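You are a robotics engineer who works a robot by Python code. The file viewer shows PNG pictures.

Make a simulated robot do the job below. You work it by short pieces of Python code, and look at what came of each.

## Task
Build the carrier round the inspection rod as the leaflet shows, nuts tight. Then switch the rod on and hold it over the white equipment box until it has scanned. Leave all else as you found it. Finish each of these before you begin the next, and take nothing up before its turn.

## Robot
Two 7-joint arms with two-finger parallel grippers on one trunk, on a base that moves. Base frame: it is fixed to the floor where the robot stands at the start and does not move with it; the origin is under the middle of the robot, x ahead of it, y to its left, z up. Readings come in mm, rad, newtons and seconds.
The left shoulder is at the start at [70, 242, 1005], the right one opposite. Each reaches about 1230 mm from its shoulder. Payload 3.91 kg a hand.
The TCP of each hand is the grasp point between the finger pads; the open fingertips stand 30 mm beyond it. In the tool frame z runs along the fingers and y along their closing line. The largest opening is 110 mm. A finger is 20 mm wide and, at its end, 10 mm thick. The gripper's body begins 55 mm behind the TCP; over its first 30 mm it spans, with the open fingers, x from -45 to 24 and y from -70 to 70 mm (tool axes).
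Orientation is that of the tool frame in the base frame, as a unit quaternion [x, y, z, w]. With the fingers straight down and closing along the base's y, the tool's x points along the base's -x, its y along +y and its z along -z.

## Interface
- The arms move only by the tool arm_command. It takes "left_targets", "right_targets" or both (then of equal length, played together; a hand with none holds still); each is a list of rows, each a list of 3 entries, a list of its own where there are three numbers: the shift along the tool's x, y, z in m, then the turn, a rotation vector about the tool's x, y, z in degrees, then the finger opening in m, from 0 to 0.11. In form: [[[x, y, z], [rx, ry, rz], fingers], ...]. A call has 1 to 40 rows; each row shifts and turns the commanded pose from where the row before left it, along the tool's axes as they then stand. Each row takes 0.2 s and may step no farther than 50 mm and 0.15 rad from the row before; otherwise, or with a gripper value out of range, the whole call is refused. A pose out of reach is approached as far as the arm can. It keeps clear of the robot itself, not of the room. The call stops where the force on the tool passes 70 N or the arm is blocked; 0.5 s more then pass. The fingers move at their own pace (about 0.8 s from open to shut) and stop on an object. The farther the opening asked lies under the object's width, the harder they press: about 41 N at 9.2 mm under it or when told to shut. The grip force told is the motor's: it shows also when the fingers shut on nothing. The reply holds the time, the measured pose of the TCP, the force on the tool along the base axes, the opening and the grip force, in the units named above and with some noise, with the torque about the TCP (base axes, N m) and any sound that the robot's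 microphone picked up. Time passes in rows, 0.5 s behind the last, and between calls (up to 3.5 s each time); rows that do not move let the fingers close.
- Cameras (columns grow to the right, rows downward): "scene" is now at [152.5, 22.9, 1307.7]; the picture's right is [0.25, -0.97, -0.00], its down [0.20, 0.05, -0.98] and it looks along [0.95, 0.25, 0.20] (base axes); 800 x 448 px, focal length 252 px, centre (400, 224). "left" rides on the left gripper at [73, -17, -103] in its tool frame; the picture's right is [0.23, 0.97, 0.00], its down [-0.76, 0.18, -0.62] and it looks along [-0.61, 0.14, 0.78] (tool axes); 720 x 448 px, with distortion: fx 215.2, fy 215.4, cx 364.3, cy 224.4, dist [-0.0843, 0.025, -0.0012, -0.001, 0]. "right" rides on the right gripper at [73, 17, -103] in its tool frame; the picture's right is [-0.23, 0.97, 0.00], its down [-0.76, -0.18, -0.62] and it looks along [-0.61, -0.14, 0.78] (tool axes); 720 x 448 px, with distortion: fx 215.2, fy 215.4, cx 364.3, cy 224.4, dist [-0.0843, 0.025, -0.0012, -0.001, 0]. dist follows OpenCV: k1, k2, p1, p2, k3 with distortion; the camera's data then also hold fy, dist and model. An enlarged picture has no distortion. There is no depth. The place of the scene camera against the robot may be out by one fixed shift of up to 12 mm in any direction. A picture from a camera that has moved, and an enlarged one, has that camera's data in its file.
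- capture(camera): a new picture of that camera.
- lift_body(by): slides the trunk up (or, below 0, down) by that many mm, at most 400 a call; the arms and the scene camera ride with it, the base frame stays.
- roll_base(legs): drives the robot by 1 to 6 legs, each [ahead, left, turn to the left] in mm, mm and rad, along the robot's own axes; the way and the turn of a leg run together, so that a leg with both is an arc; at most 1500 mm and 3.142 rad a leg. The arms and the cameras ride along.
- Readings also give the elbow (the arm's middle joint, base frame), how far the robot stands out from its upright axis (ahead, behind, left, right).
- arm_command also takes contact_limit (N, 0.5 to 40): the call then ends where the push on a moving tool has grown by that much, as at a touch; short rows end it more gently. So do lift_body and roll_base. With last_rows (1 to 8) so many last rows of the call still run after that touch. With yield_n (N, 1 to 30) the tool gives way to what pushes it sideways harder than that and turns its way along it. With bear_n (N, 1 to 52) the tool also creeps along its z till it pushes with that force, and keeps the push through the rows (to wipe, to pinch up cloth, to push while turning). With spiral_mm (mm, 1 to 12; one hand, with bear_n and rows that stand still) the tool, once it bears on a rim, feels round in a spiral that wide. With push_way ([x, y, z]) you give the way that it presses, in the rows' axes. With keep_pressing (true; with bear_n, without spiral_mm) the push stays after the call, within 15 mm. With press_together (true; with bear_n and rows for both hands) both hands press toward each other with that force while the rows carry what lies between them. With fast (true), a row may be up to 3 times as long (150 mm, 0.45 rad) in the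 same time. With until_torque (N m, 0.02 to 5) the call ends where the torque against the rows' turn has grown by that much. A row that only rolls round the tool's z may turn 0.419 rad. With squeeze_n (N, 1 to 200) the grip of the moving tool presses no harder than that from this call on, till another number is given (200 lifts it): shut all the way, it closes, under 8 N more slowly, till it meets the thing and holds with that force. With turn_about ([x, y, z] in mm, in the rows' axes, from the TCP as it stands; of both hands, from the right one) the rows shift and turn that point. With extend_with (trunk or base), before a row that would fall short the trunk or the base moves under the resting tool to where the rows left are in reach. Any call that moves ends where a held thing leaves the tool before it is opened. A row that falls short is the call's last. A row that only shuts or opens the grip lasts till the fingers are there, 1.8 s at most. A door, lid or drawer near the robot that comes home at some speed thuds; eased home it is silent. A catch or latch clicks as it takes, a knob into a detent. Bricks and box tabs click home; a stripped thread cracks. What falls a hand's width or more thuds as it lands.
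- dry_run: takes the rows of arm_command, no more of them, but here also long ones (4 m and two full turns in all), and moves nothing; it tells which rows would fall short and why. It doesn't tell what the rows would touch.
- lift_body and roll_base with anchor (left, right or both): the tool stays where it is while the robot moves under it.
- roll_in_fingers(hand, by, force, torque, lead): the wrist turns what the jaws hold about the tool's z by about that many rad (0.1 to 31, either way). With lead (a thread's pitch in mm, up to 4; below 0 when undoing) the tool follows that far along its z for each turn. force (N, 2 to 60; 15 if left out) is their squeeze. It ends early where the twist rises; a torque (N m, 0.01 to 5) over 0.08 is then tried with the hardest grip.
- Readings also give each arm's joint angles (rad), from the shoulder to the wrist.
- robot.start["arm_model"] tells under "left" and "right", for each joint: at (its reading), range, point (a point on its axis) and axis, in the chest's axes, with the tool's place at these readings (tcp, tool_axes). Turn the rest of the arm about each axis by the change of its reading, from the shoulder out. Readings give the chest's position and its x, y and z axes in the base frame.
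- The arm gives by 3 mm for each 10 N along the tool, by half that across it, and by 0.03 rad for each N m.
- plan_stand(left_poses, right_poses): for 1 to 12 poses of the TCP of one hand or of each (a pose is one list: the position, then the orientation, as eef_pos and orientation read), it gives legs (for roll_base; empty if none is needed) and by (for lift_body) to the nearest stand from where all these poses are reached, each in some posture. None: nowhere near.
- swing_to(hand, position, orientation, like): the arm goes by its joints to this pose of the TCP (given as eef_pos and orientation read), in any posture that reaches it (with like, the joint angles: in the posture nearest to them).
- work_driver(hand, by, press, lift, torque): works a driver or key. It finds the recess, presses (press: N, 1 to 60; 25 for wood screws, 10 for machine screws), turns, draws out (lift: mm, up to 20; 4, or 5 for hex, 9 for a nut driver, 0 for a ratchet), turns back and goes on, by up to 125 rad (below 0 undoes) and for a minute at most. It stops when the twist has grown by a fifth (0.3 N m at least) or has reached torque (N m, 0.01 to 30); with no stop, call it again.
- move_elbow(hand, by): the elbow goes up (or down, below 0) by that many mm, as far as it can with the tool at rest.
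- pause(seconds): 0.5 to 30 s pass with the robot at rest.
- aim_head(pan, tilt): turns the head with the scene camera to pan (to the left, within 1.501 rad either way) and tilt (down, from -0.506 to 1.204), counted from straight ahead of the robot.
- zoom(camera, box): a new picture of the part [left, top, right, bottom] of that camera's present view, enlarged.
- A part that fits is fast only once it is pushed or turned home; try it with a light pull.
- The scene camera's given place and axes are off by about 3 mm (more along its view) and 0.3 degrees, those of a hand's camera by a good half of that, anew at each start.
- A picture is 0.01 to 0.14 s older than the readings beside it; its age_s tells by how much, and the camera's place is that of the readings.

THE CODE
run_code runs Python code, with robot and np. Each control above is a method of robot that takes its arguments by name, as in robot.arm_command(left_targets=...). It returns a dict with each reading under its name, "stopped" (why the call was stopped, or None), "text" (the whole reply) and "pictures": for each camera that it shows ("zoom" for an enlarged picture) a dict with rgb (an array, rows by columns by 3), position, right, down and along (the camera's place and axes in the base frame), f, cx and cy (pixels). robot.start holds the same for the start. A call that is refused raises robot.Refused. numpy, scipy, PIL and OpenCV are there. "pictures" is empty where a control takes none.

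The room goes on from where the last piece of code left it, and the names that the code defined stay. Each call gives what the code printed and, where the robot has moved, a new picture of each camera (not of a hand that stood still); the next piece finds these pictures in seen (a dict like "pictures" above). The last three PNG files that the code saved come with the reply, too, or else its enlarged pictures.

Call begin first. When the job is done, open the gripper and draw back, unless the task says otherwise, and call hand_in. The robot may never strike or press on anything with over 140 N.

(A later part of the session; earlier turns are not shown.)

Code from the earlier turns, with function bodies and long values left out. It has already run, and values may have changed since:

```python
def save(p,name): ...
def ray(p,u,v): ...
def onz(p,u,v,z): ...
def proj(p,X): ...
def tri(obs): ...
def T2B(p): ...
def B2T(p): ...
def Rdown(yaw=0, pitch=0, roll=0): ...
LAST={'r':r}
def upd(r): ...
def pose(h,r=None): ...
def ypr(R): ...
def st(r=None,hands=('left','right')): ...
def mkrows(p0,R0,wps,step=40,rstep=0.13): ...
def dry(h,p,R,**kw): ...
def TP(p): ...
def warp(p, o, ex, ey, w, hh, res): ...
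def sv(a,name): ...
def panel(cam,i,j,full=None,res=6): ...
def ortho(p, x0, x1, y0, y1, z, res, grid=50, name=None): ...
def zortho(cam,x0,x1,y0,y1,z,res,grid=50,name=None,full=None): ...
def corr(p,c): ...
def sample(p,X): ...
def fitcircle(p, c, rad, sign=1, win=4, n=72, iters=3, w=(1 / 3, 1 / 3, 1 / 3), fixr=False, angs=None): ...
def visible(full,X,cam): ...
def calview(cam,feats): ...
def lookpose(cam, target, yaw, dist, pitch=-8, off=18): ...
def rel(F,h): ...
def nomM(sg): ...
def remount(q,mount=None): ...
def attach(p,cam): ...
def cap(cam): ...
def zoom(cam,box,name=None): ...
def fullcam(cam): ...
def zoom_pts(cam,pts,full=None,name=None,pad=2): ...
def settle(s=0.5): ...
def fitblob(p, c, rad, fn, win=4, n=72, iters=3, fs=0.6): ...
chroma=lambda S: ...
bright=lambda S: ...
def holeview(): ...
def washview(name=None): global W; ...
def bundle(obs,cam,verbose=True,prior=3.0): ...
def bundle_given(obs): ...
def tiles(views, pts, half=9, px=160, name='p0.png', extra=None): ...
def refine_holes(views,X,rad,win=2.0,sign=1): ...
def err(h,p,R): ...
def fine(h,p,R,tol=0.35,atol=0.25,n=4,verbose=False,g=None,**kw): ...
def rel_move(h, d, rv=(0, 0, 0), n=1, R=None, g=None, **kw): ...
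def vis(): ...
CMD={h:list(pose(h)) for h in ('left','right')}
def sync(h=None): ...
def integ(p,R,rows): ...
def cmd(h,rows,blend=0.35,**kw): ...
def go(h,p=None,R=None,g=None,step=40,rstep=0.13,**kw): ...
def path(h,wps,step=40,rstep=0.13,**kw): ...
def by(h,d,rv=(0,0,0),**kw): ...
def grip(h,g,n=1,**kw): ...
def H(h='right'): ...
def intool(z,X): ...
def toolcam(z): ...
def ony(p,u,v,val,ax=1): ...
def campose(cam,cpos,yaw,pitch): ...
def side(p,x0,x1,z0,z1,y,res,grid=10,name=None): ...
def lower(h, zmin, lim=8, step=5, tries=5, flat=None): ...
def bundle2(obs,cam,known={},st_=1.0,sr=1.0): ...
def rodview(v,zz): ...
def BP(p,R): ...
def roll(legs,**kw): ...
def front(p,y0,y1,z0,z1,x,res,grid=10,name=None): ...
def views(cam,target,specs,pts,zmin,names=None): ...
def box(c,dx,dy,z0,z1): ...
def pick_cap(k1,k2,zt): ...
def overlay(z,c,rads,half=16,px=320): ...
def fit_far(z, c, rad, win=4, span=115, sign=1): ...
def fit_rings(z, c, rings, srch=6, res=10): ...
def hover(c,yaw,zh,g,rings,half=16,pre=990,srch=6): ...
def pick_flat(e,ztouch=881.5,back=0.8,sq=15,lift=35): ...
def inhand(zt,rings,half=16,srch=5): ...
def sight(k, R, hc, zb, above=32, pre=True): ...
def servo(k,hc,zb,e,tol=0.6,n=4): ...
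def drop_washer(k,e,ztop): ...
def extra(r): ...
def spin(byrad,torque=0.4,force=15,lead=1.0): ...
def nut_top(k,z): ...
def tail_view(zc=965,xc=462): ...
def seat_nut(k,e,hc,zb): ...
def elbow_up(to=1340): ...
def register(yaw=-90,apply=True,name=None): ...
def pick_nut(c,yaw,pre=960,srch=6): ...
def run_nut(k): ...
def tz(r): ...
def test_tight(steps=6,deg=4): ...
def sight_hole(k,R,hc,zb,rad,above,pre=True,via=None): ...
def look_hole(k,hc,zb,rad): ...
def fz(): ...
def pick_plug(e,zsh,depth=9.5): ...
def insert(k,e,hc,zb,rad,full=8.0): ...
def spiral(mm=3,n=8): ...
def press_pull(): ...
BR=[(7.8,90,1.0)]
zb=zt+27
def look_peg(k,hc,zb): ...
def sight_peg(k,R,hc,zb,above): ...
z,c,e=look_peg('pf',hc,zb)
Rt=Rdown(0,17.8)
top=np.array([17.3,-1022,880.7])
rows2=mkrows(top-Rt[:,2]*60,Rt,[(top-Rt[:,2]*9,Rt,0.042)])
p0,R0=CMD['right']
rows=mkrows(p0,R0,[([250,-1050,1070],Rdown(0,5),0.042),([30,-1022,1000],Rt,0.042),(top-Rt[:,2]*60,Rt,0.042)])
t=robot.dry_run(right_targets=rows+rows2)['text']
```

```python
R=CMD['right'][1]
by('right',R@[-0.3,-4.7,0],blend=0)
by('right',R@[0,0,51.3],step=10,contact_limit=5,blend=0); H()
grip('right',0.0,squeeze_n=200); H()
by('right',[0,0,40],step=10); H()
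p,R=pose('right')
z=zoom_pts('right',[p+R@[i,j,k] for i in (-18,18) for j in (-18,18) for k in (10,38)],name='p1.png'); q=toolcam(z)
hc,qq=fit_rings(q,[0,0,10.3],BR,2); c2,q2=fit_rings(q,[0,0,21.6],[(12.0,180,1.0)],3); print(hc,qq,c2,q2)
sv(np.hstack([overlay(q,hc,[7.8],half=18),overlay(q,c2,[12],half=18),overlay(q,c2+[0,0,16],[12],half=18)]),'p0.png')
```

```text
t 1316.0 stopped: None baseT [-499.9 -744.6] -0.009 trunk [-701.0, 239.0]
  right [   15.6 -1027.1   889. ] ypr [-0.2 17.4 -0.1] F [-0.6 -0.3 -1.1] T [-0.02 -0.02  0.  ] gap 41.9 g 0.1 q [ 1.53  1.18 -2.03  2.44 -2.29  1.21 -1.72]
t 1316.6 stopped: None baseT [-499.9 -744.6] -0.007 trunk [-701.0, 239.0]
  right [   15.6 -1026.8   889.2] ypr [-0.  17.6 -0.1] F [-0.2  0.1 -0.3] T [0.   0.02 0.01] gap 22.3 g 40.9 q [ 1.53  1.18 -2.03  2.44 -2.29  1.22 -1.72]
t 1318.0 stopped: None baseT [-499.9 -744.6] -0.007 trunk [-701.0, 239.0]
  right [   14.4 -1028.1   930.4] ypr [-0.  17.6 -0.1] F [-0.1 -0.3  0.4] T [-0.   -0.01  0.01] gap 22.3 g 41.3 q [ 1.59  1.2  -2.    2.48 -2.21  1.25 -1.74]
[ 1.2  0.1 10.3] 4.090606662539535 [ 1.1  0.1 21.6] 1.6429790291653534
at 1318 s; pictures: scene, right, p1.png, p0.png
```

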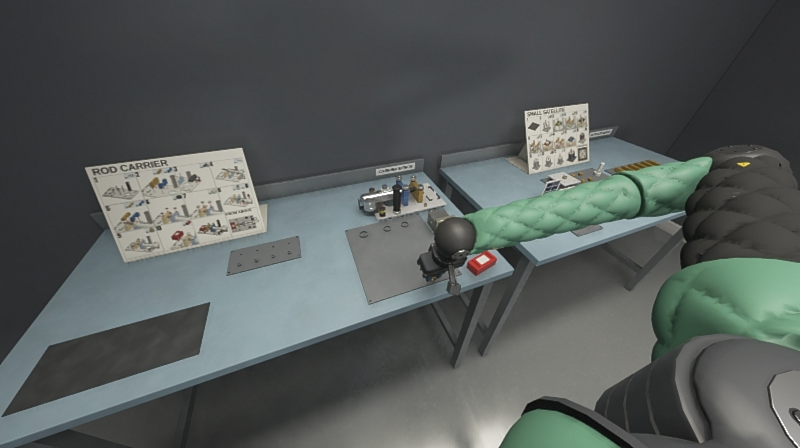

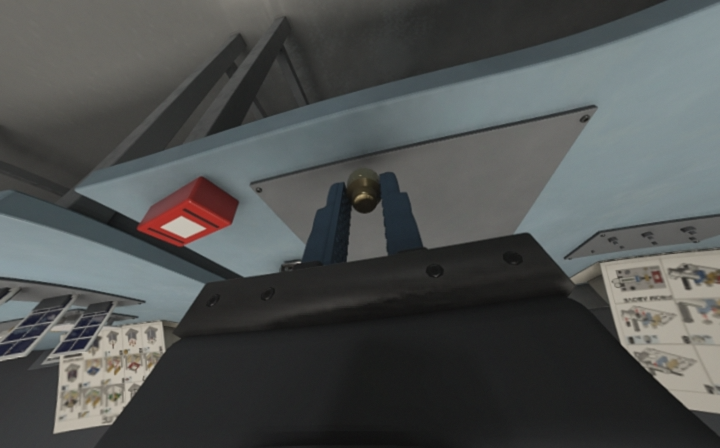

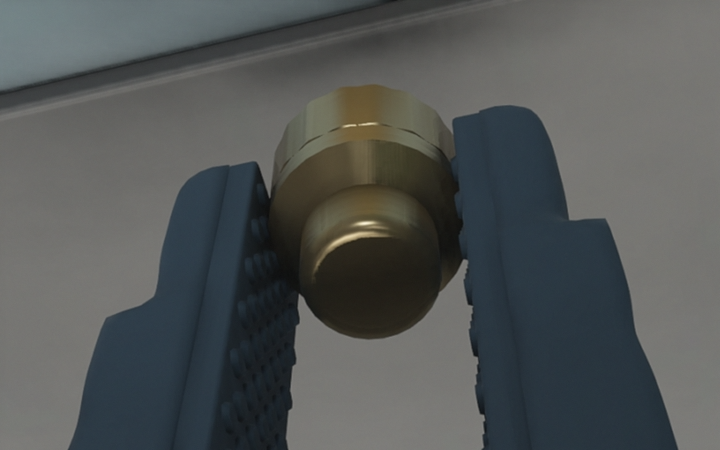

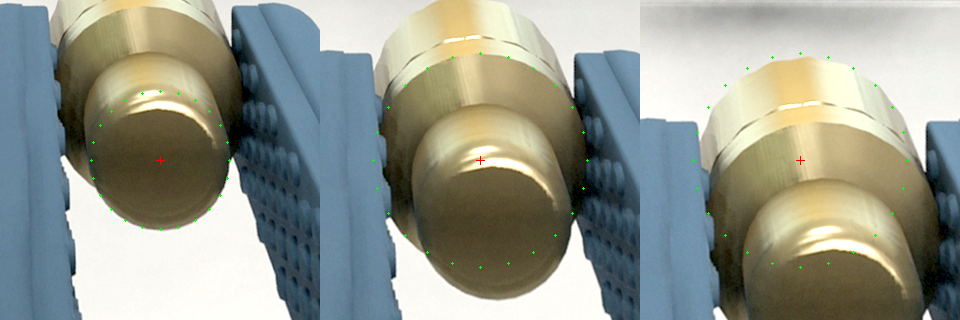

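```python
hc=np.array([0.9,0.1,10.3]); zb=37.5
go('right',[150,-1050,1030],Rdown(0,5))
z2,c,e=sight_peg('pn',Rdown(0),hc,zb,55)
sv(overlay(z2,c,[6,7],half=14),'p0.png'); H()
_,za=zortho('right',290,430,-1250,-1130,900,4,10,'p1.png')
```

```text
peg seen [  386.45 -1179.36   876.3 ] q 2.71 to go [ -3.16  -0.97 -54.1 ]
t 1323.6 stopped: None baseT [-499.9 -744.6] -0.007 trunk [-695.0, 245.0]
  right [  390.6 -1178.3   967.9] ypr [ 0.2 -0.1 -0.2] F [ 0.3  0.6 -0.1] T [-0.01  0.    0.03] gap 22.3 g 41.5 q [ 1.64  0.88 -1.85  1.41 -1.49  1.35 -2.63]
at 1324 s; pictures: scene, right, p0.png, p1.png
```

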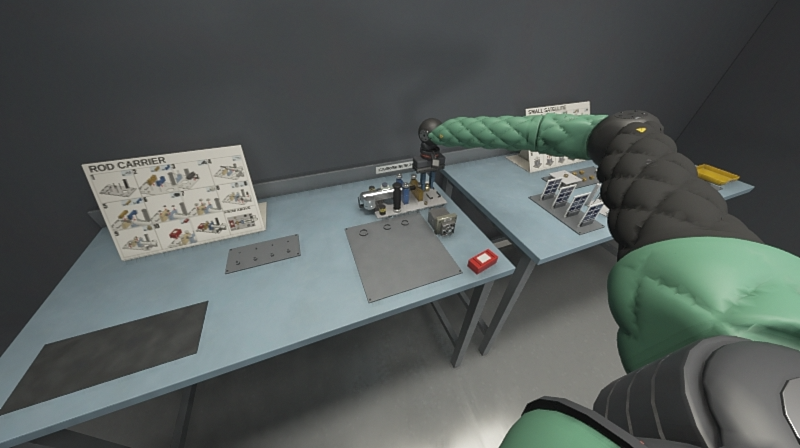

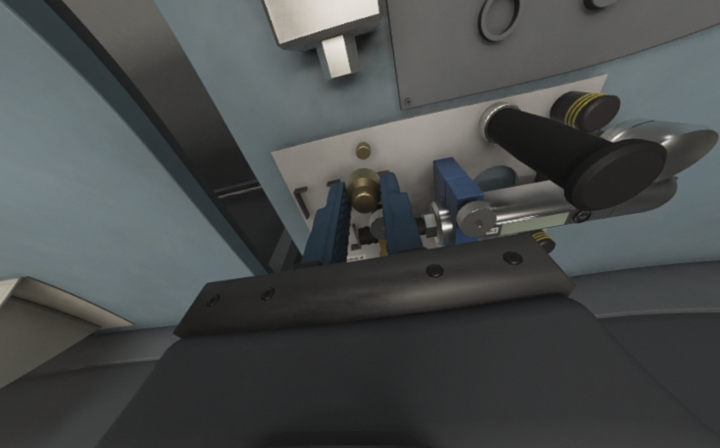

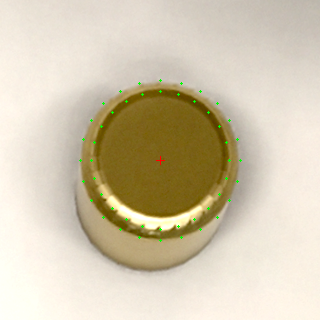

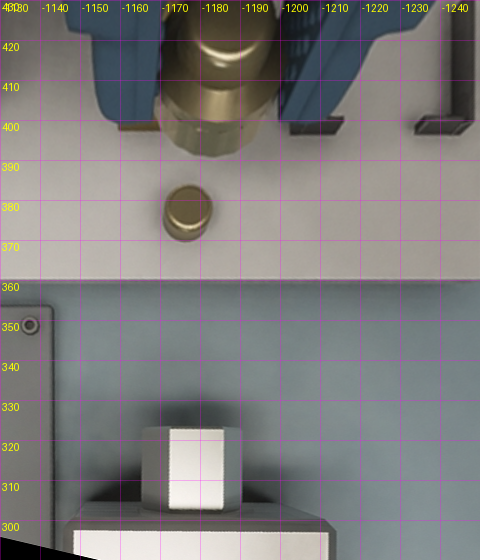

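```python
by('right',[e[0]+0.35,e[1]-0.1,-5],blend=0); settle()
z,c,e=look_peg('pn',hc,zb)
by('right',[(e[0]+0.35)*0.8,(e[1]-0.1)*0.8,e[2]+5],step=12,blend=0,contact_limit=6); H()
if not LAST['r']['stopped']:
    by('right',[0,0,-18],step=1.5,contact_limit=6,blend=0); H()
print('bottom z',pose('right')[0][2]-zb)
```

```text
peg seen [  386.7  -1181.02   876.3 ] q 2.4 to go [ -0.05  -0.32 -50.8 ]
t 1326.8 stopped: None baseT [-499.9 -744.6] -0.007 trunk [-695.0, 245.0]
  right [  387.3 -1180.5   917.2] ypr [ 0.2 -0.1 -0.2] F [-0.5  0.5 -0.3] T [-0.01 -0.01  0.03] gap 22.3 g 41.0 q [ 1.58  0.87 -1.86  1.4  -1.52  1.3  -2.63]
  > stopped in row 8 (right hand): the force on the tool changed by as much as was asked; the commanded pose now lies on the row's line, as far along as the tool got
STOP: stopped in row 8 (right hand): the force on the tool changed by as much as was asked; the commanded pose now lies on the row's line, as far along as the tool got
t 1328.9 stopped: stopped in row 8 (right hand): the force on the tool changed by as much as was asked; the commanded pose now lies on the row's line, as far along as the tool got baseT [-499.9 -744.6] -0.009 trunk [-702.0, 238.0]
  right [  387.4 -1180.    909.7] ypr [0.2 0.1 0.1] F [-0.7  2.2  4.2] T [ 0.07 -0.04 -0.02] gap 22.3 g 41.4 q [ 1.57  0.87 -1.86  1.39 -1.52  1.28 -2.64]
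bottom z 872.2
at 1329 s; pictures: scene, right, 1016_zoom.png
```

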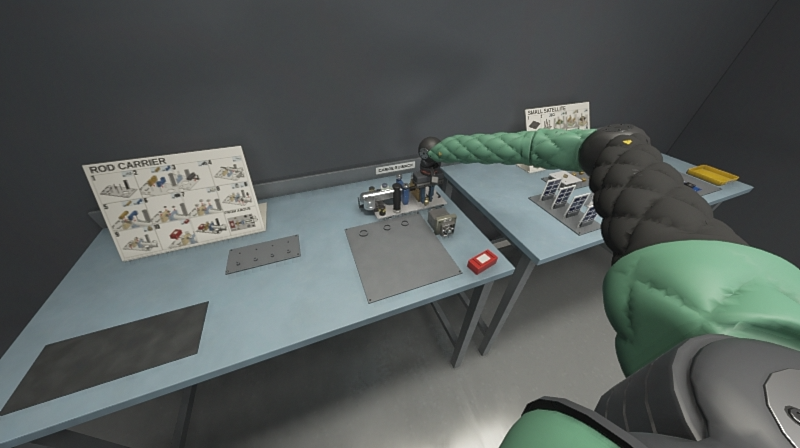

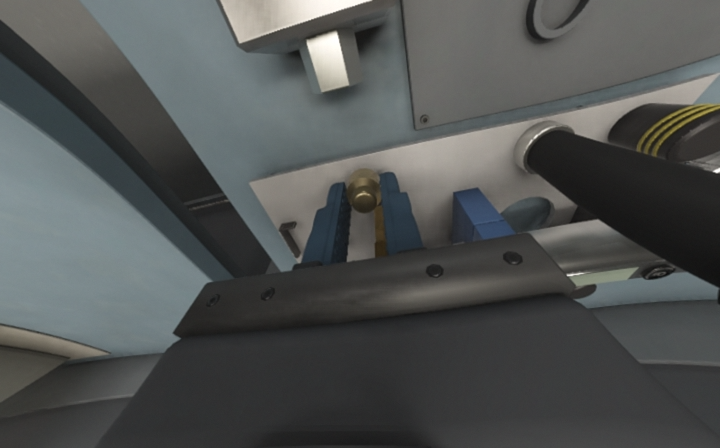

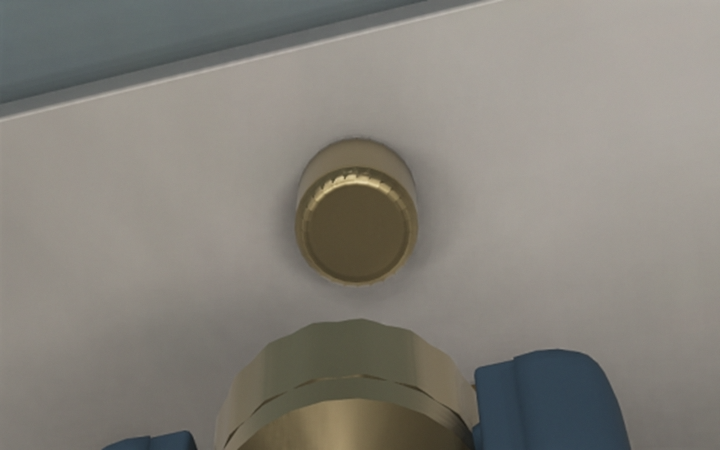

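```python
by('right',[-0.2,0.7,0],blend=0); H()
by('right',[0,0,-9],step=1.0,contact_limit=8,blend=0); H()
print('bottom z',pose('right')[0][2]-zb)
```

```text
t 1329.2 stopped: None baseT [-499.9 -744.6] -0.007 trunk [-702.0, 238.0]
  right [  387.7 -1179.8   909.2] ypr [ 0.2  0.2 -0. ] F [2.4 1.7 0.2] T [ 0.05 -0.11 -0.04] gap 22.3 g 41.2 q [ 1.57  0.87 -1.86  1.4  -1.52  1.28 -2.64]
t 1331.3 stopped: None baseT [-499.9 -744.6] -0.009 trunk [-702.0, 238.0]
  right [  387.7 -1181.7   901.5] ypr [ 0.2  0.2 -0. ] F [1.9 0.1 0.9] T [ 0.01 -0.05  0.02] gap 22.3 g 41.1 q [ 1.56  0.87 -1.86  1.39 -1.52  1.27 -2.64]
bottom z 864.0
at 1331 s; pictures: scene, right
```

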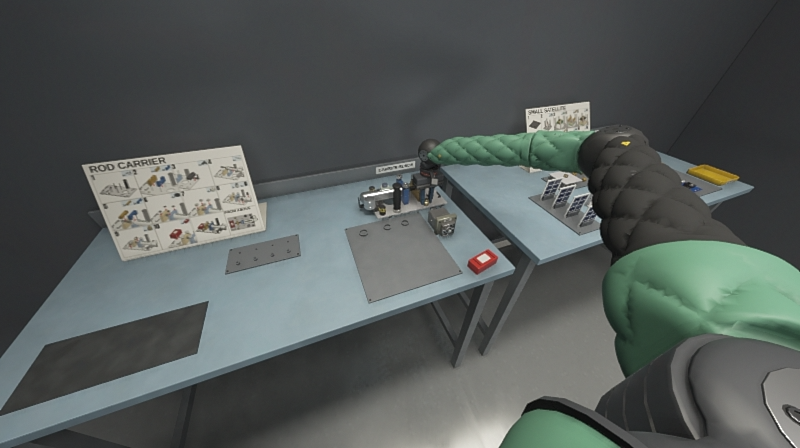

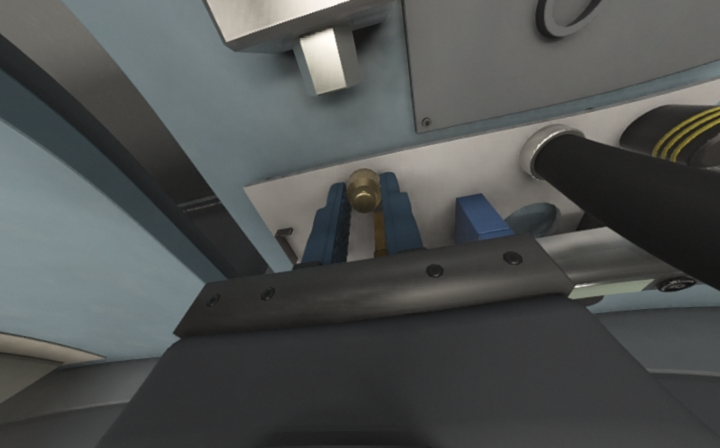

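```python
by('right',[0.2,0,-5],step=1.0,contact_limit=8,blend=0); H()
```

```text
> heard: snap
  > stopped in row 6 (right hand): the force on the tool changed by as much as was asked; the commanded pose now lies on the row's line, as far along as the tool got
STOP: stopped in row 6 (right hand): the force on the tool changed by as much as was asked; the commanded pose now lies on the row's line, as far along as the tool got
t 1333.2 stopped: stopped in row 6 (right hand): the force on the tool changed by as much as was asked; the commanded pose now lies on the row's line, as far along as the tool got baseT [-499.8 -744.6] -0.009 trunk [-699.0, 241.0]
  right [  388.5 -1180.2   901.3] ypr [ 0.2 -0.   0. ] F [ 1.  -2.8  1.1] T [ 0.07  0.05 -0.01] gap 22.3 g 40.9 q [ 1.56  0.87 -1.86  1.38 -1.52  1.27 -2.64]
at 1333 s; pictures: scene
```

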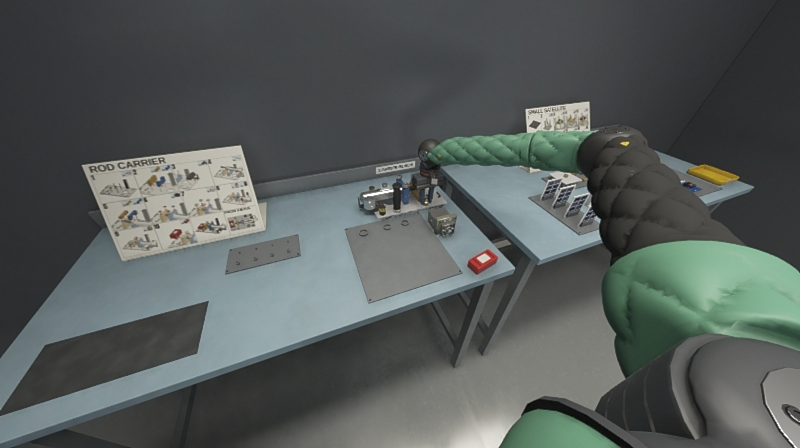

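```python
press_pull()
grip('right',0.032); sync('right'); by('right',[0,0,70],step=12); by('right',[0,0,90],g=0.11)
KV=views('right',[463,-1237,870],[(0,0,28,250),(-180,0,28,250)],box([463,-1237],58,38,866,878),1010)
a_=ortho(KV[0],405,522,-1275,-1200,875,6,10); b_=ortho(KV[1],405,522,-1275,-1200,875,6,10)
sv(np.hstack([a_,b_]),'p0.png')
go('right',[250,-1220,1070],Rdown(-180))
TV=views('right',[48,-1205,870],[(-180,0,14,230),(-20,0,14,230)],box([48,-1205],45,60,852,885),1000,names=['p1.png','p2.png']); H()
```

```text
push (5.0, 901.3)
zero (0.8, 901.3)
pull (-1.3, 901.3)
pull (-3.4, 901.3)
back (-1.9, 901.3)
NOTE off by [ 54.2 -13.3   0.7] [  -0.1    0.1 -174.4]
  > right hand out of reach, approached as far as the arm can: row 2 (row 2: joint 7 at its end (1 is at the shoulder); short by 2.0 mm and 0.122 rad)
NOTE off by [237.2 -23.1 -57.7] [  -0.   -0. -174.]
  > right hand out of reach, approached as far as the arm can: row 1 (row 1: joint 7 at its end (1 is at the shoulder); short by 10.0 mm and 0.122 rad)
NOTE off by [418.7 -34.   11.8] [  -0.2    0.  -174. ]
  > right hand out of reach, approached as far as the arm can: row 1 (row 1: joint 7 at its end (1 is at the shoulder); short by 18.0 mm and 0.122 rad)
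t 1351.1 stopped: None baseT [-499.9 -744.6] -0.009 trunk [-696.0, 244.0]
  right [   30.  -1196.4  1001.3] ypr [-19.8   0.2   0.1] F [0.6 0.7 0. ] T [ 0.03 -0.03  0.  ] gap 109.7 g 0.1 q [ 1.49  1.48 -1.61  2.28 -1.66  1.48 -2.  ]
at 1351 s; pictures: scene, right, p0.png, p1.png, p2.png
```

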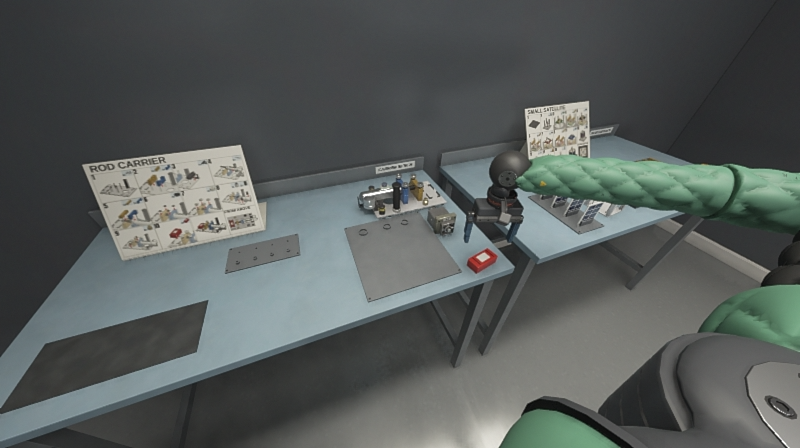

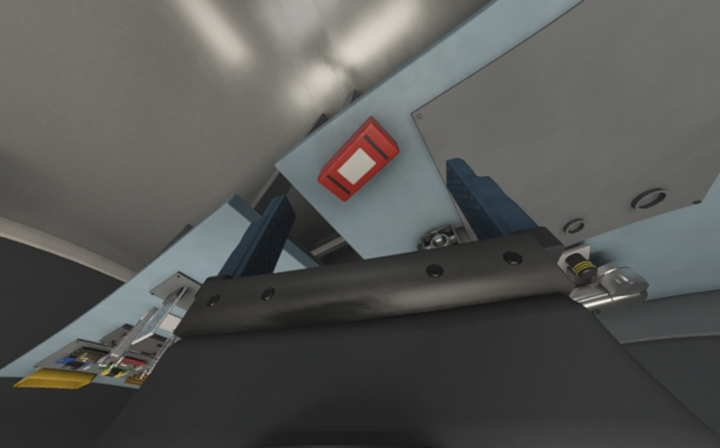

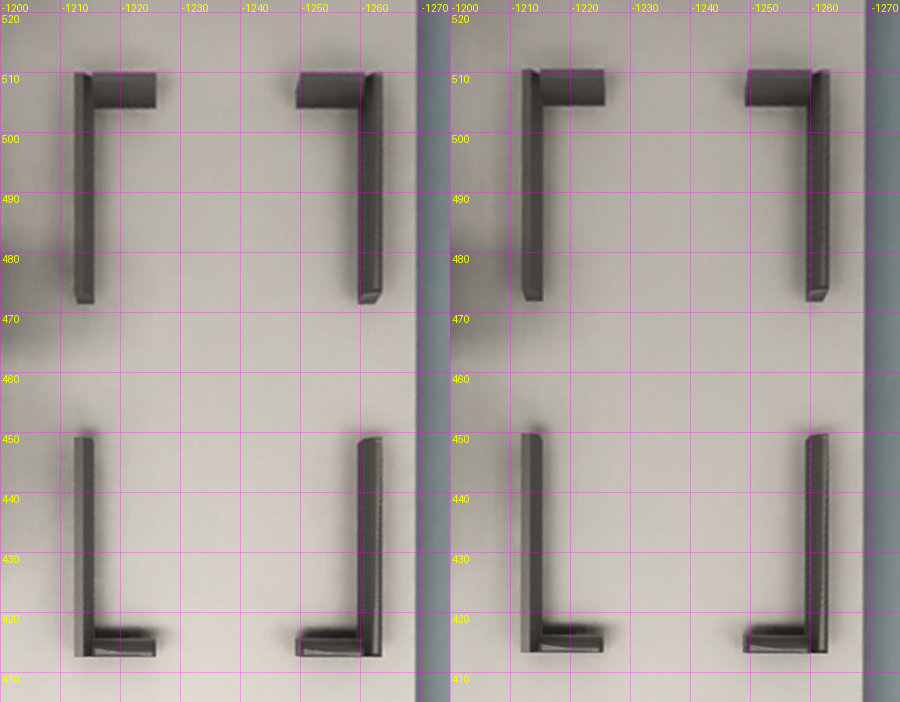

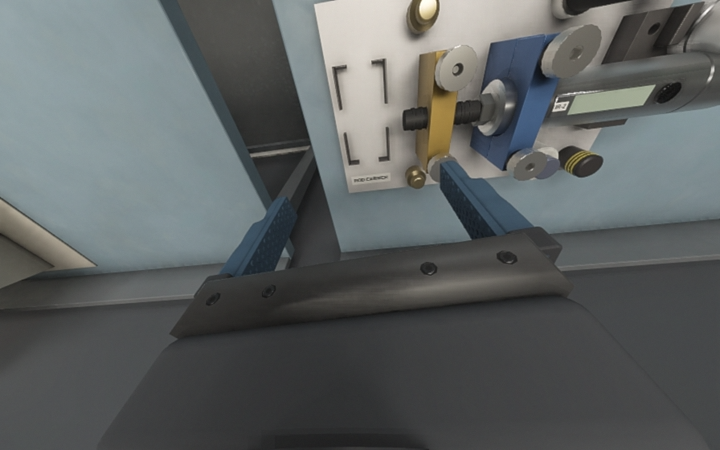

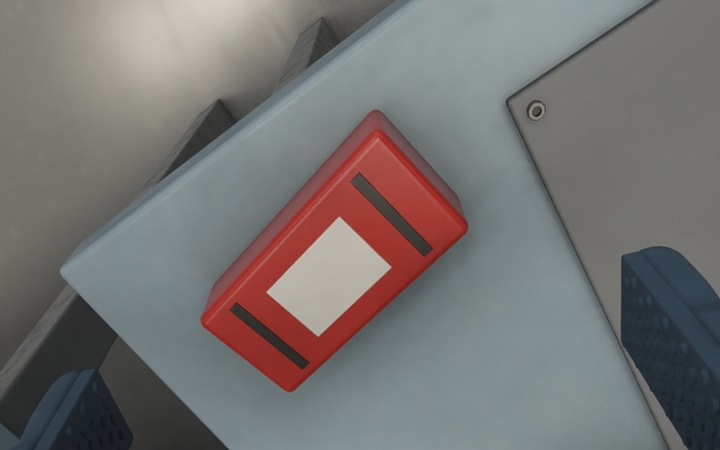

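```python
A=TV[1]
go('right',[50,-1205,1000],Rdown(-110))
B=views('right',[48,-1205,870],[(-170,0,14,230)],box([48,-1205],45,60,852,885),1000,names=['p1.png'])[0]; H()
```

```text
t 1356.9 stopped: None baseT [-499.9 -744.6] -0.007 trunk [-700.0, 240.0]
  right [   70.4 -1205.7   999.2] ypr [-169.9    0.1   -0.1] F [-0.1  0.  -0.4] T [-0.   -0.01  0.02] gap 109.7 g 0.0 q [ 1.4   1.43 -1.53  2.19 -1.66  1.48  0.58]
at 1357 s; pictures: scene, right, p1.png
```

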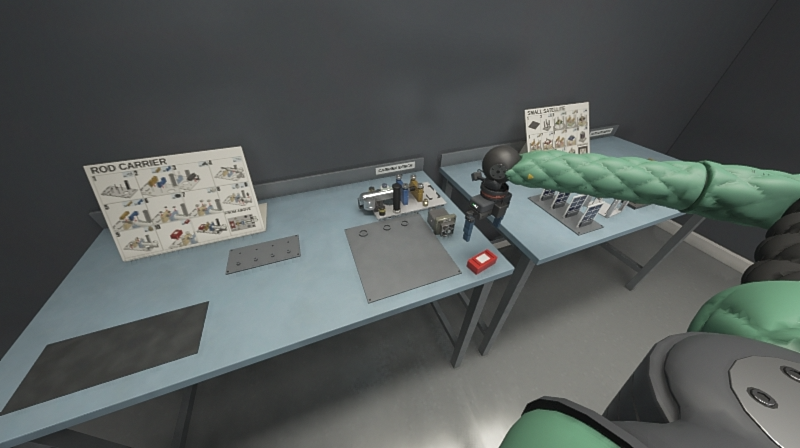

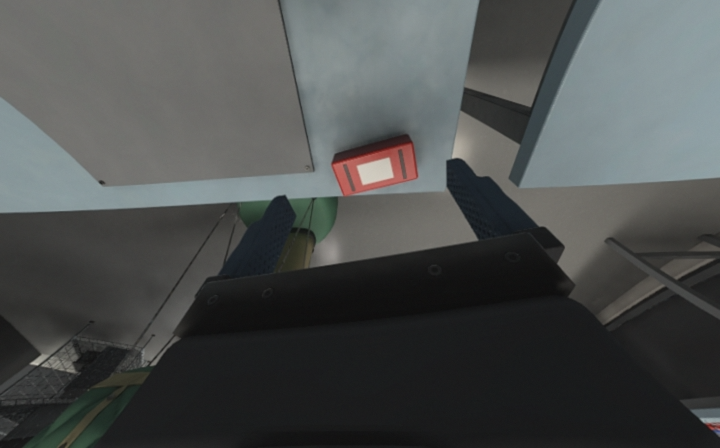

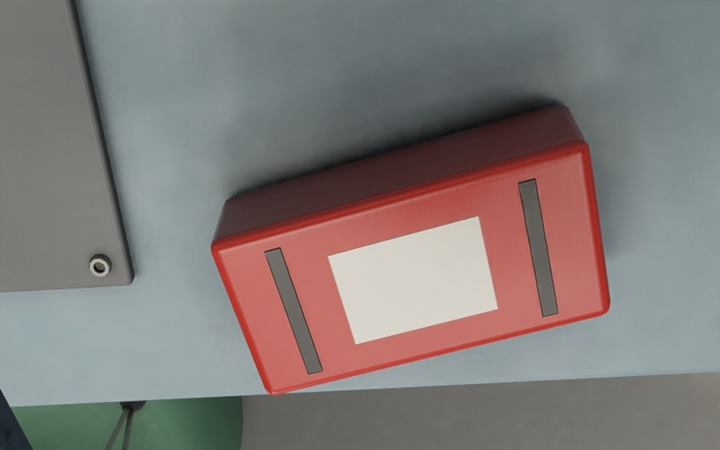

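```python
pairs=[((339,216),(356,344)),((392,267),(328,256)),((319,337),(479,216)),((266,292),(498,309))]
for a,b in pairs:
    print(tri([(A,*a),(B,*b)]))
pairs=[((378,130),(272,395)),((468,228),(211,244)),((290,392),(587,141)),((201,321),(610,310))]
for a,b in pairs:
    print(tri([(A,*a),(B,*b)]))
st()
sv(A['rgb'],'A.png'); sv(B['rgb'],'B.png')
```

```text
(array([   28.08 , -1200.882,   884.083]), [0.02, 0.02])
(array([   51.53 , -1195.657,   884.367]), [0.11, 0.11])
(array([   59.352, -1230.587,   884.864]), [0.11, 0.11])
(array([   35.76 , -1235.797,   884.389]), [0.1, 0.1])
(array([   13.733, -1177.783,   882.431]), [0.34, 0.34])
(array([   54.792, -1168.556,   881.723]), [0.11, 0.11])
(array([   73.712, -1254.167,   881.964]), [0.08, 0.08])
(array([   32.709, -1263.152,   881.567]), [0.24, 0.24])
t 1356.9 stopped: None baseT [-499.9 -744.6] -0.007 trunk [-700.0, 240.0]
  left [ -31.3  -61.3 1152.1] ypr [ 0.1 -0.2 -0.3] F [ 0.2 -0.3 -0.2] T [-0.02  0.01 -0.01] gap 110.2 g 0.0 q [ 1.91  1.82 -1.66  2.07 -1.52  1.82 -2.88]
  right [   70.4 -1205.7   999.2] ypr [-169.9    0.1   -0.1] F [-0.1  0.  -0.4] T [-0.   -0.01  0.02] gap 109.7 g 0.0 q [ 1.4   1.43 -1.53  2.19 -1.66  1.48  0.58]
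at 1357 s; pictures: A.png, B.png
```

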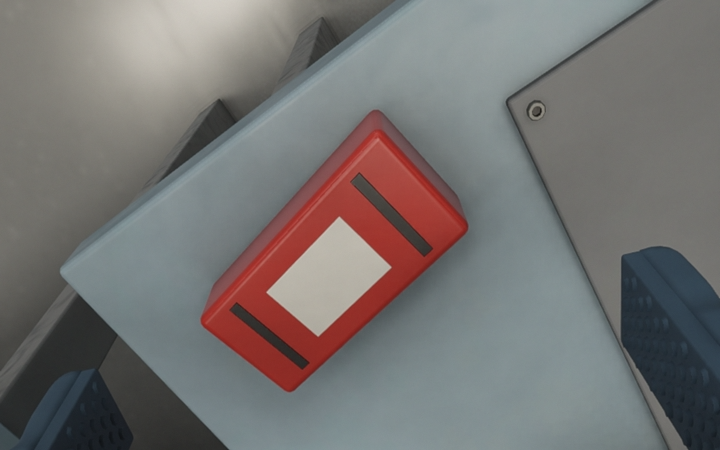

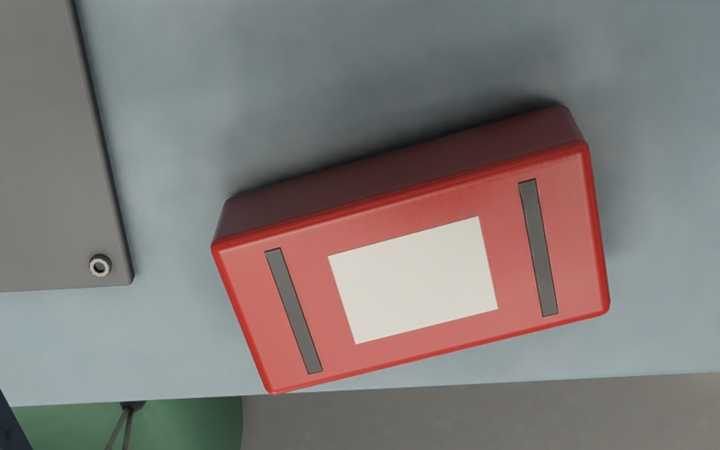

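```python
PC=np.array([43.7,-1215.7]); PY=-167.5
go('right',[PC[0],PC[1],935],Rdown(PY),g=0.11)
settle(0.5); st()
z=zoom_pts('right',box([PC[0],PC[1]],75,75,851,900),name='p1.png')
for X in [(28.08,-1200.88,884.3),(51.53,-1195.66,884.3),(59.35,-1230.59,884.3),(35.76,-1235.8,884.3)]:
    print(proj(z,np.array(X)))
```

```text
t 1358.3 stopped: None baseT [-499.9 -744.6] -0.009 trunk [-700.0, 240.0]
  left [ -31.1  -61.9 1151. ] ypr [ 0.1 -0.2 -0.3] F [-0.3  0.   1.3] T [-0.03  0.   -0.01] gap 110.2 g 0.1 q [ 1.91  1.82 -1.66  2.06 -1.52  1.82 -2.88]
  right [   43.9 -1216.5   935.2] ypr [-167.3   -0.     0. ] F [-0.1 -0.8  0.3] T [ 0.02 -0.02 -0.01] gap 109.7 g 0.0 q [ 1.31  1.46 -1.57  2.21 -1.76  1.37  0.53]
[324.947 308.78 ]
[306.155 251.995]
[404.734 229.666]
[415.66  290.414]
at 1358 s; pictures: scene, right, p1.png
```

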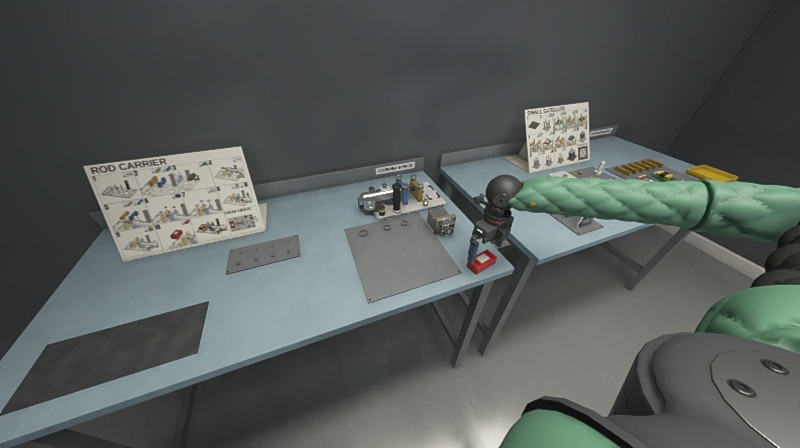

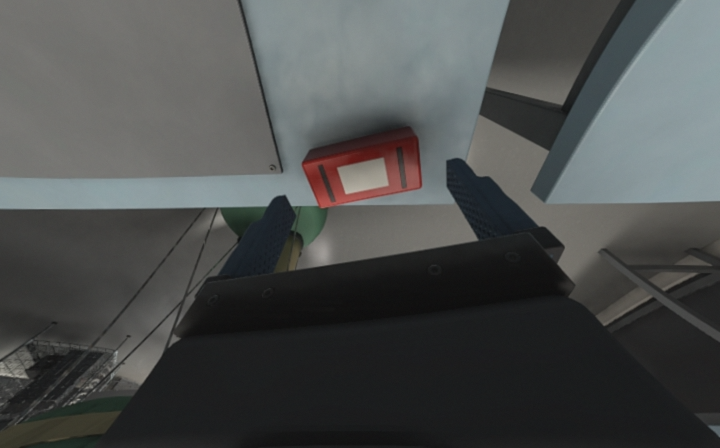

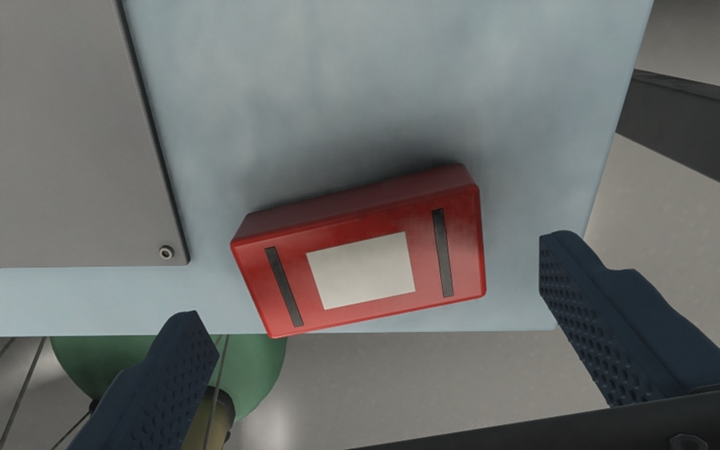

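```python
z1=zoom('scene',[155,195,275,262],name='lf10.png')
z2=zoom('scene',[80,140,290,262],name='lfall.png')
```

```text
at 1358 s; pictures: lf10.png, lfall.png
```

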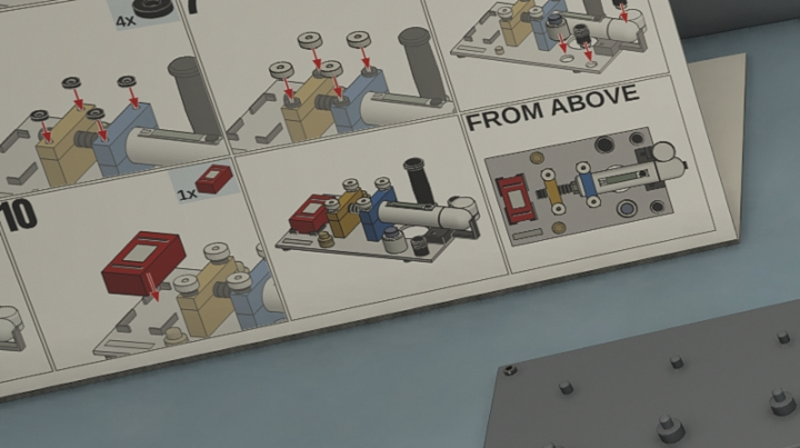

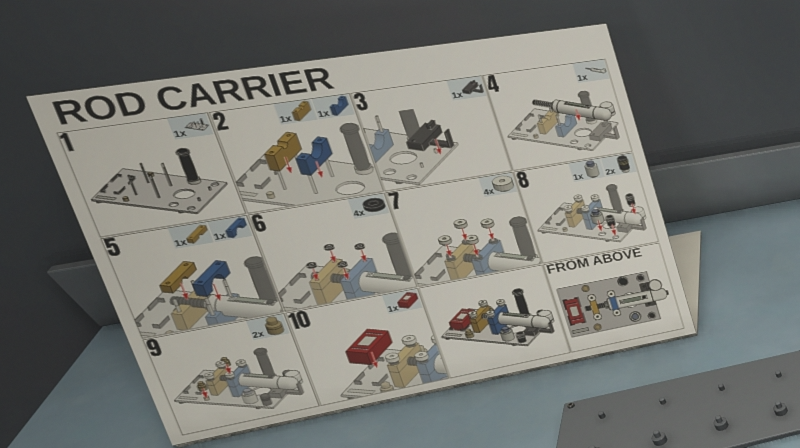

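```python
r=go('right',[PC[0],PC[1],894.5],Rdown(PY),g=0.11,step=8,contact_limit=8)
st()
r=grip('right',0.0,squeeze_n=200); print(r['text'][-400:])
settle(0.5); st()
by('right',[0,0,25],step=10); settle(0.5); st()
by('right',[0,0,85]); settle(0.8); st()
z=zoom_pts('right',box(pose('right')[0][:2],65,65,pose('right')[0][2]-45,pose('right')[0][2]),name='p2.png')
```

```text
t 1360.4 stopped: None baseT [-499.9 -744.6] -0.007 trunk [-700.0, 240.0]
  left [ -31.   -61.8 1150.9] ypr [ 0.1 -0.2 -0.3] F [ 0.8 -0.1 -0.6] T [0.04 0.   0.02] gap 110.2 g 0.1 q [ 1.91  1.82 -1.66  2.06 -1.52  1.82 -2.88]
  right [   42.6 -1215.8   895.5] ypr [-167.3   -0.     0. ] F [-0.5  0.7  0.3] T [ 0.05  0.01 -0.01] gap 109.7 g 0.0 q [ 1.25  1.44 -1.6   2.18 -1.81  1.32  0.54]
ght_elbow: [536.0, -2571.0, 1221.4]
right joints allow a turn about the tool's z of: [2.443, -3.491]
trunk travel left (down, up): [-700.0, 240.0]
robot x, y, heading: [1281.5, -2293.0, -1.436]
stands out: [647.0, 270.0, 850.0, 858.0]
chest position: [1281.9, -2301.2, 1254.4]
chest axes: [[0.1366, -0.9906, -0.0044], [0.9906, 0.1366, -0.0007], [0.0012, -0.0043, 1.0]]
head pan, tilt: [-0.353, 0.698]
t 1362.0 stopped: None baseT [-499.9 -744.6] -0.007 trunk [-700.0, 240.0]
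  left [ -31.   -61.9 1150.9] ypr [ 0.1 -0.2 -0.3] F [ 0.3  0.4 -0.2] T [ 0.01 -0.01 -0.01] gap 110.2 g 0.0 q [ 1.91  1.82 -1.66  2.06 -1.52  1.82 -2.88]
  right [   42.9 -1215.4   895.4] ypr [-167.3    0.2   -0. ] F [-0.3  0.3 -0.1] T [-0.01 -0.06  0.02] gap 89.3 g 41.0 q [ 1.25  1.44 -1.6   2.18 -1.81  1.32  0.54]
t 1363.5 stopped: None baseT [-499.9 -744.6] -0.007 trunk [-700.0, 240.0]
  left [ -31.2  -60.7 1152.4] ypr [ 0.1 -0.3 -0.2] F [ 0.3 -0.1  0.2] T [-0.02 -0.03 -0.01] gap 110.2 g 0.0 q [ 1.91  1.82 -1.66  2.07 -1.52  1.82 -2.88]
  right [   42.4 -1216.3   919.6] ypr [-167.3    0.3    0. ] F [ 0.3 -0.  -1.1] T [-0.02  0.02  0.04] gap 89.3 g 41.3 q [ 1.27  1.46 -1.57  2.2  -1.78  1.36  0.54]
t 1365.3 stopped: None baseT [-499.9 -744.6] -0.009 trunk [-700.0, 240.0]
  left [ -31.2  -60.7 1152.4] ypr [ 0.1 -0.3 -0.2] F [ 0.6 -0.7  0. ] T [-0.02 -0.01 -0.01] gap 110.2 g 0.0 q [ 1.91  1.82 -1.66  2.06 -1.52  1.82 -2.88]
  right [   44.6 -1214.8  1004.9] ypr [-167.3    0.3    0. ] F [-1.   0.7 -1.7] T [ 0.02 -0.01  0.  ] gap 89.3 g 40.7 q [ 1.34  1.48 -1.46  2.23 -1.66  1.49  0.52]
at 1365 s; pictures: scene, right, p2.png
```

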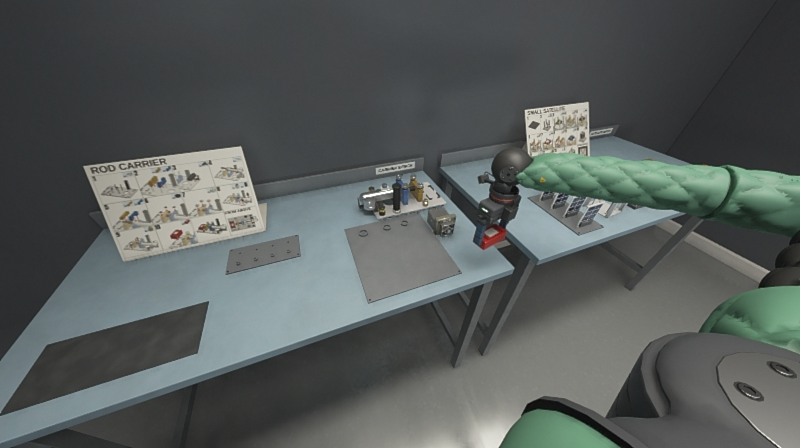

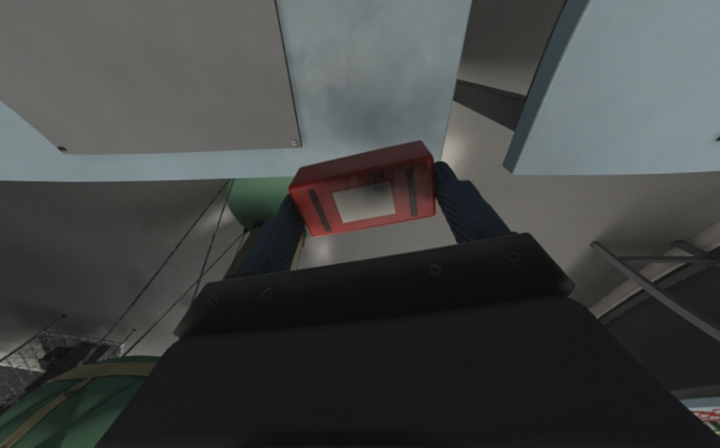

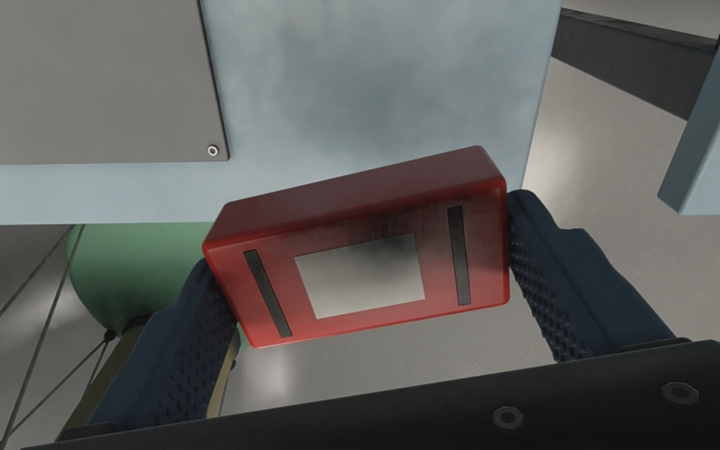

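```python
p0,R0=pose('right')
pts=[(295,257),(414,233),(425,298.5),(316,319)]
Q=[]
for u,v in pts:
    X=onz(z,u,v,p0[2]-11.0)
    Q.append(R0.T@(np.array(X)-p0))
Q=np.array(Q); print(Q, Q.mean(0))
print(np.degrees(np.arctan2(Q[1][0]-Q[0][0],Q[1][1]-Q[0][1])),np.degrees(np.arctan2(Q[2][0]-Q[3][0],Q[2][1]-Q[3][1])))
path('right',[([100,-1220,1060],Rdown(-150)),([300,-1238,1060],Rdown(-110)),([461,-1238,1040],Rdown(-90))])
settle(0.6); st()
zb=zoom_pts('right',box([461,-1200],100,110,865,900),name='p3.png')
```

```text
[[ 12.494 -17.051  10.934]
 [ 12.181  18.127  10.957]
 [-11.173  17.907  11.061]
 [-11.201 -17.843  11.039]] [ 0.575  0.285 10.998]
-0.5099916133888296 0.04591234486785973
t 1369.2 stopped: None baseT [-499.9 -744.6] -0.007 trunk [-700.0, 240.0]
  left [ -29.4  -61.1 1150.5] ypr [ 0.1 -0.2 -0.3] F [ 0.2  0.2 -0.2] T [-0.   -0.02  0.03] gap 110.2 g 0.0 q [ 1.91  1.82 -1.65  2.07 -1.52  1.82 -2.88]
  right [  460.7 -1238.7  1041.8] ypr [-90.2   0.2   0.2] F [-0.2 -0.2 -2.3] T [-0.01  0.03 -0.01] gap 89.3 g 40.6 q [ 1.5   0.82 -1.48  1.14 -1.64  1.58 -1.25]
at 1369 s; pictures: scene, right, p3.png
```

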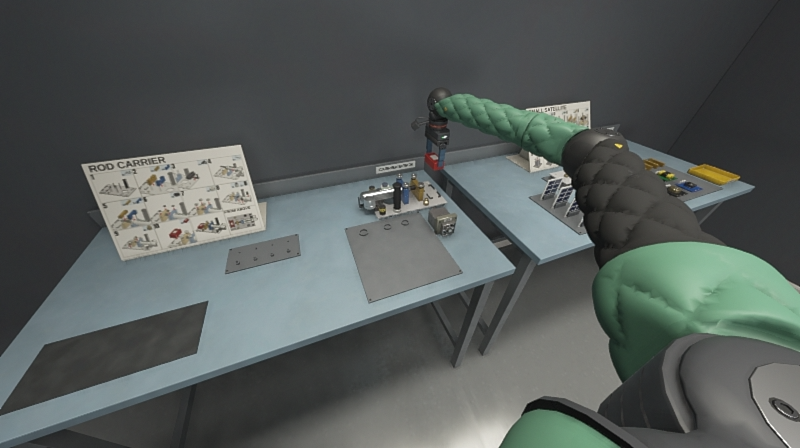

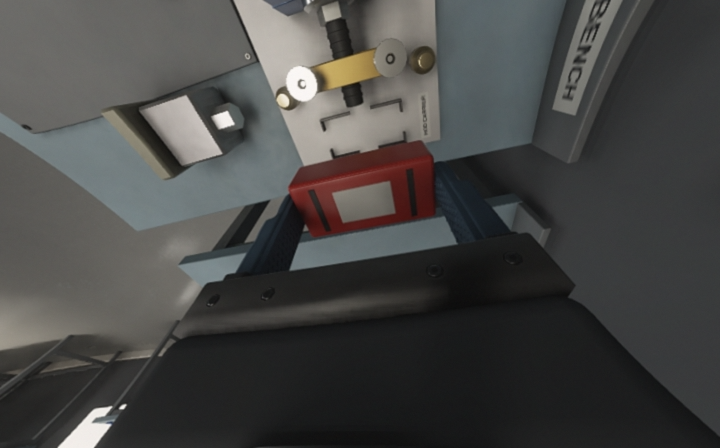

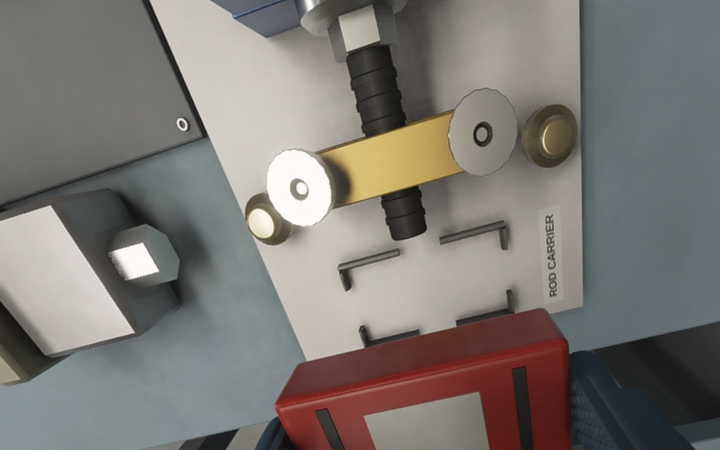

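```python
go('right',[461,-1290,990],Rdown(-90)); settle(0.6); st()
zb=zoom_pts('right',box([461,-1238],62,36,865,876),name='p4.png')
o=ortho(zb,400,520,-1275,-1200,874.5,0.14,grid=10,name='p4o.png')
```

```text
t 1370.8 stopped: None baseT [-499.9 -744.6] -0.009 trunk [-700.0, 240.0]
  left [ -30.   -59.6 1150.8] ypr [ 0.1 -0.2 -0.3] F [ 0.2 -0.1  0.2] T [-0.01  0.02 -0.03] gap 110.2 g 0.0 q [ 1.89  1.82 -1.64  2.07 -1.52  1.81 -2.88]
  right [  461.4 -1289.1   990.8] ypr [-90.2   0.2   0.2] F [-0.5 -0.  -2.4] T [ 0.02 -0.   -0.01] gap 89.3 g 40.6 q [ 1.46  0.83 -1.49  1.07 -1.64  1.52 -1.34]
at 1371 s; pictures: scene, right, p4.png, p4o.png
```

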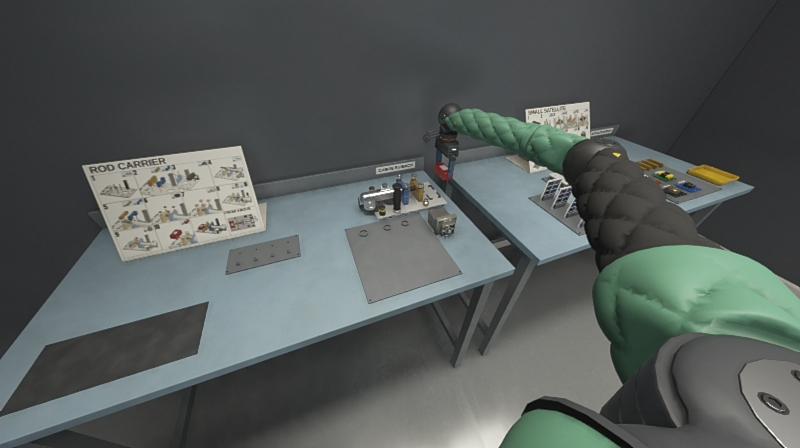

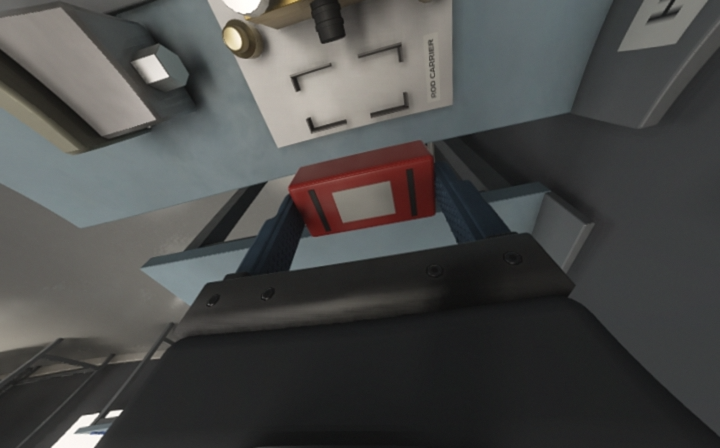

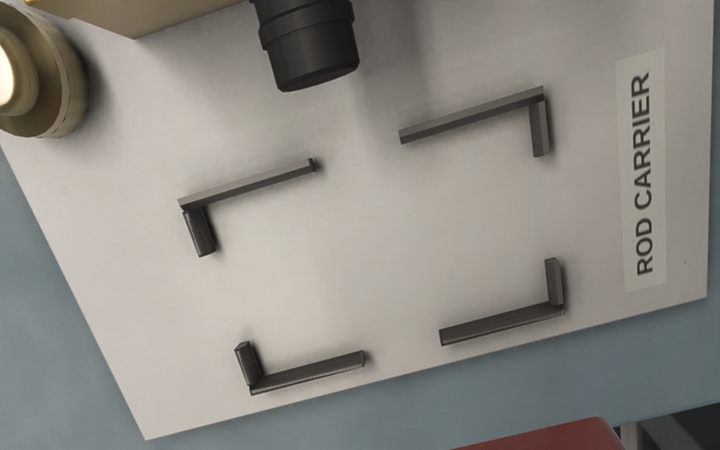

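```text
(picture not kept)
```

```python
o=ortho(zb,400,520,-1275,-1200,874.5,7,grid=10,name='p4o.png')
for uv in [(178,200),(543,87),(565,313),(251,393),(186,210),(531,103),(549,302),(262,378)]:
    print(uv,onz(zb,*uv,874.5),onz(zb,*uv,865.6))
```

```text
(178, 200) [  413.805 -1212.447   874.5  ] [  411.165 -1212.305   865.6  ]
(543, 87) [  510.536 -1212.75    874.5  ] [  511.831 -1212.621   865.6  ]
(565, 313) [  510.703 -1263.219   874.5  ] [  512.005 -1265.143   865.6  ]
(251, 393) [  413.686 -1262.487   874.5  ] [  411.041 -1264.381   865.6  ]
(186, 210) [  414.893 -1214.94    874.5  ] [  412.297 -1214.9     865.6  ]
(531, 103) [  507.294 -1215.007   874.5  ] [  508.457 -1214.969   865.6  ]
(549, 302) [  506.525 -1259.32    874.5  ] [  507.657 -1261.086   865.6  ]
(262, 378) [  418.658 -1259.188   874.5  ] [  416.216 -1260.948   865.6  ]
at 1371 s; pictures: p4o.png
```

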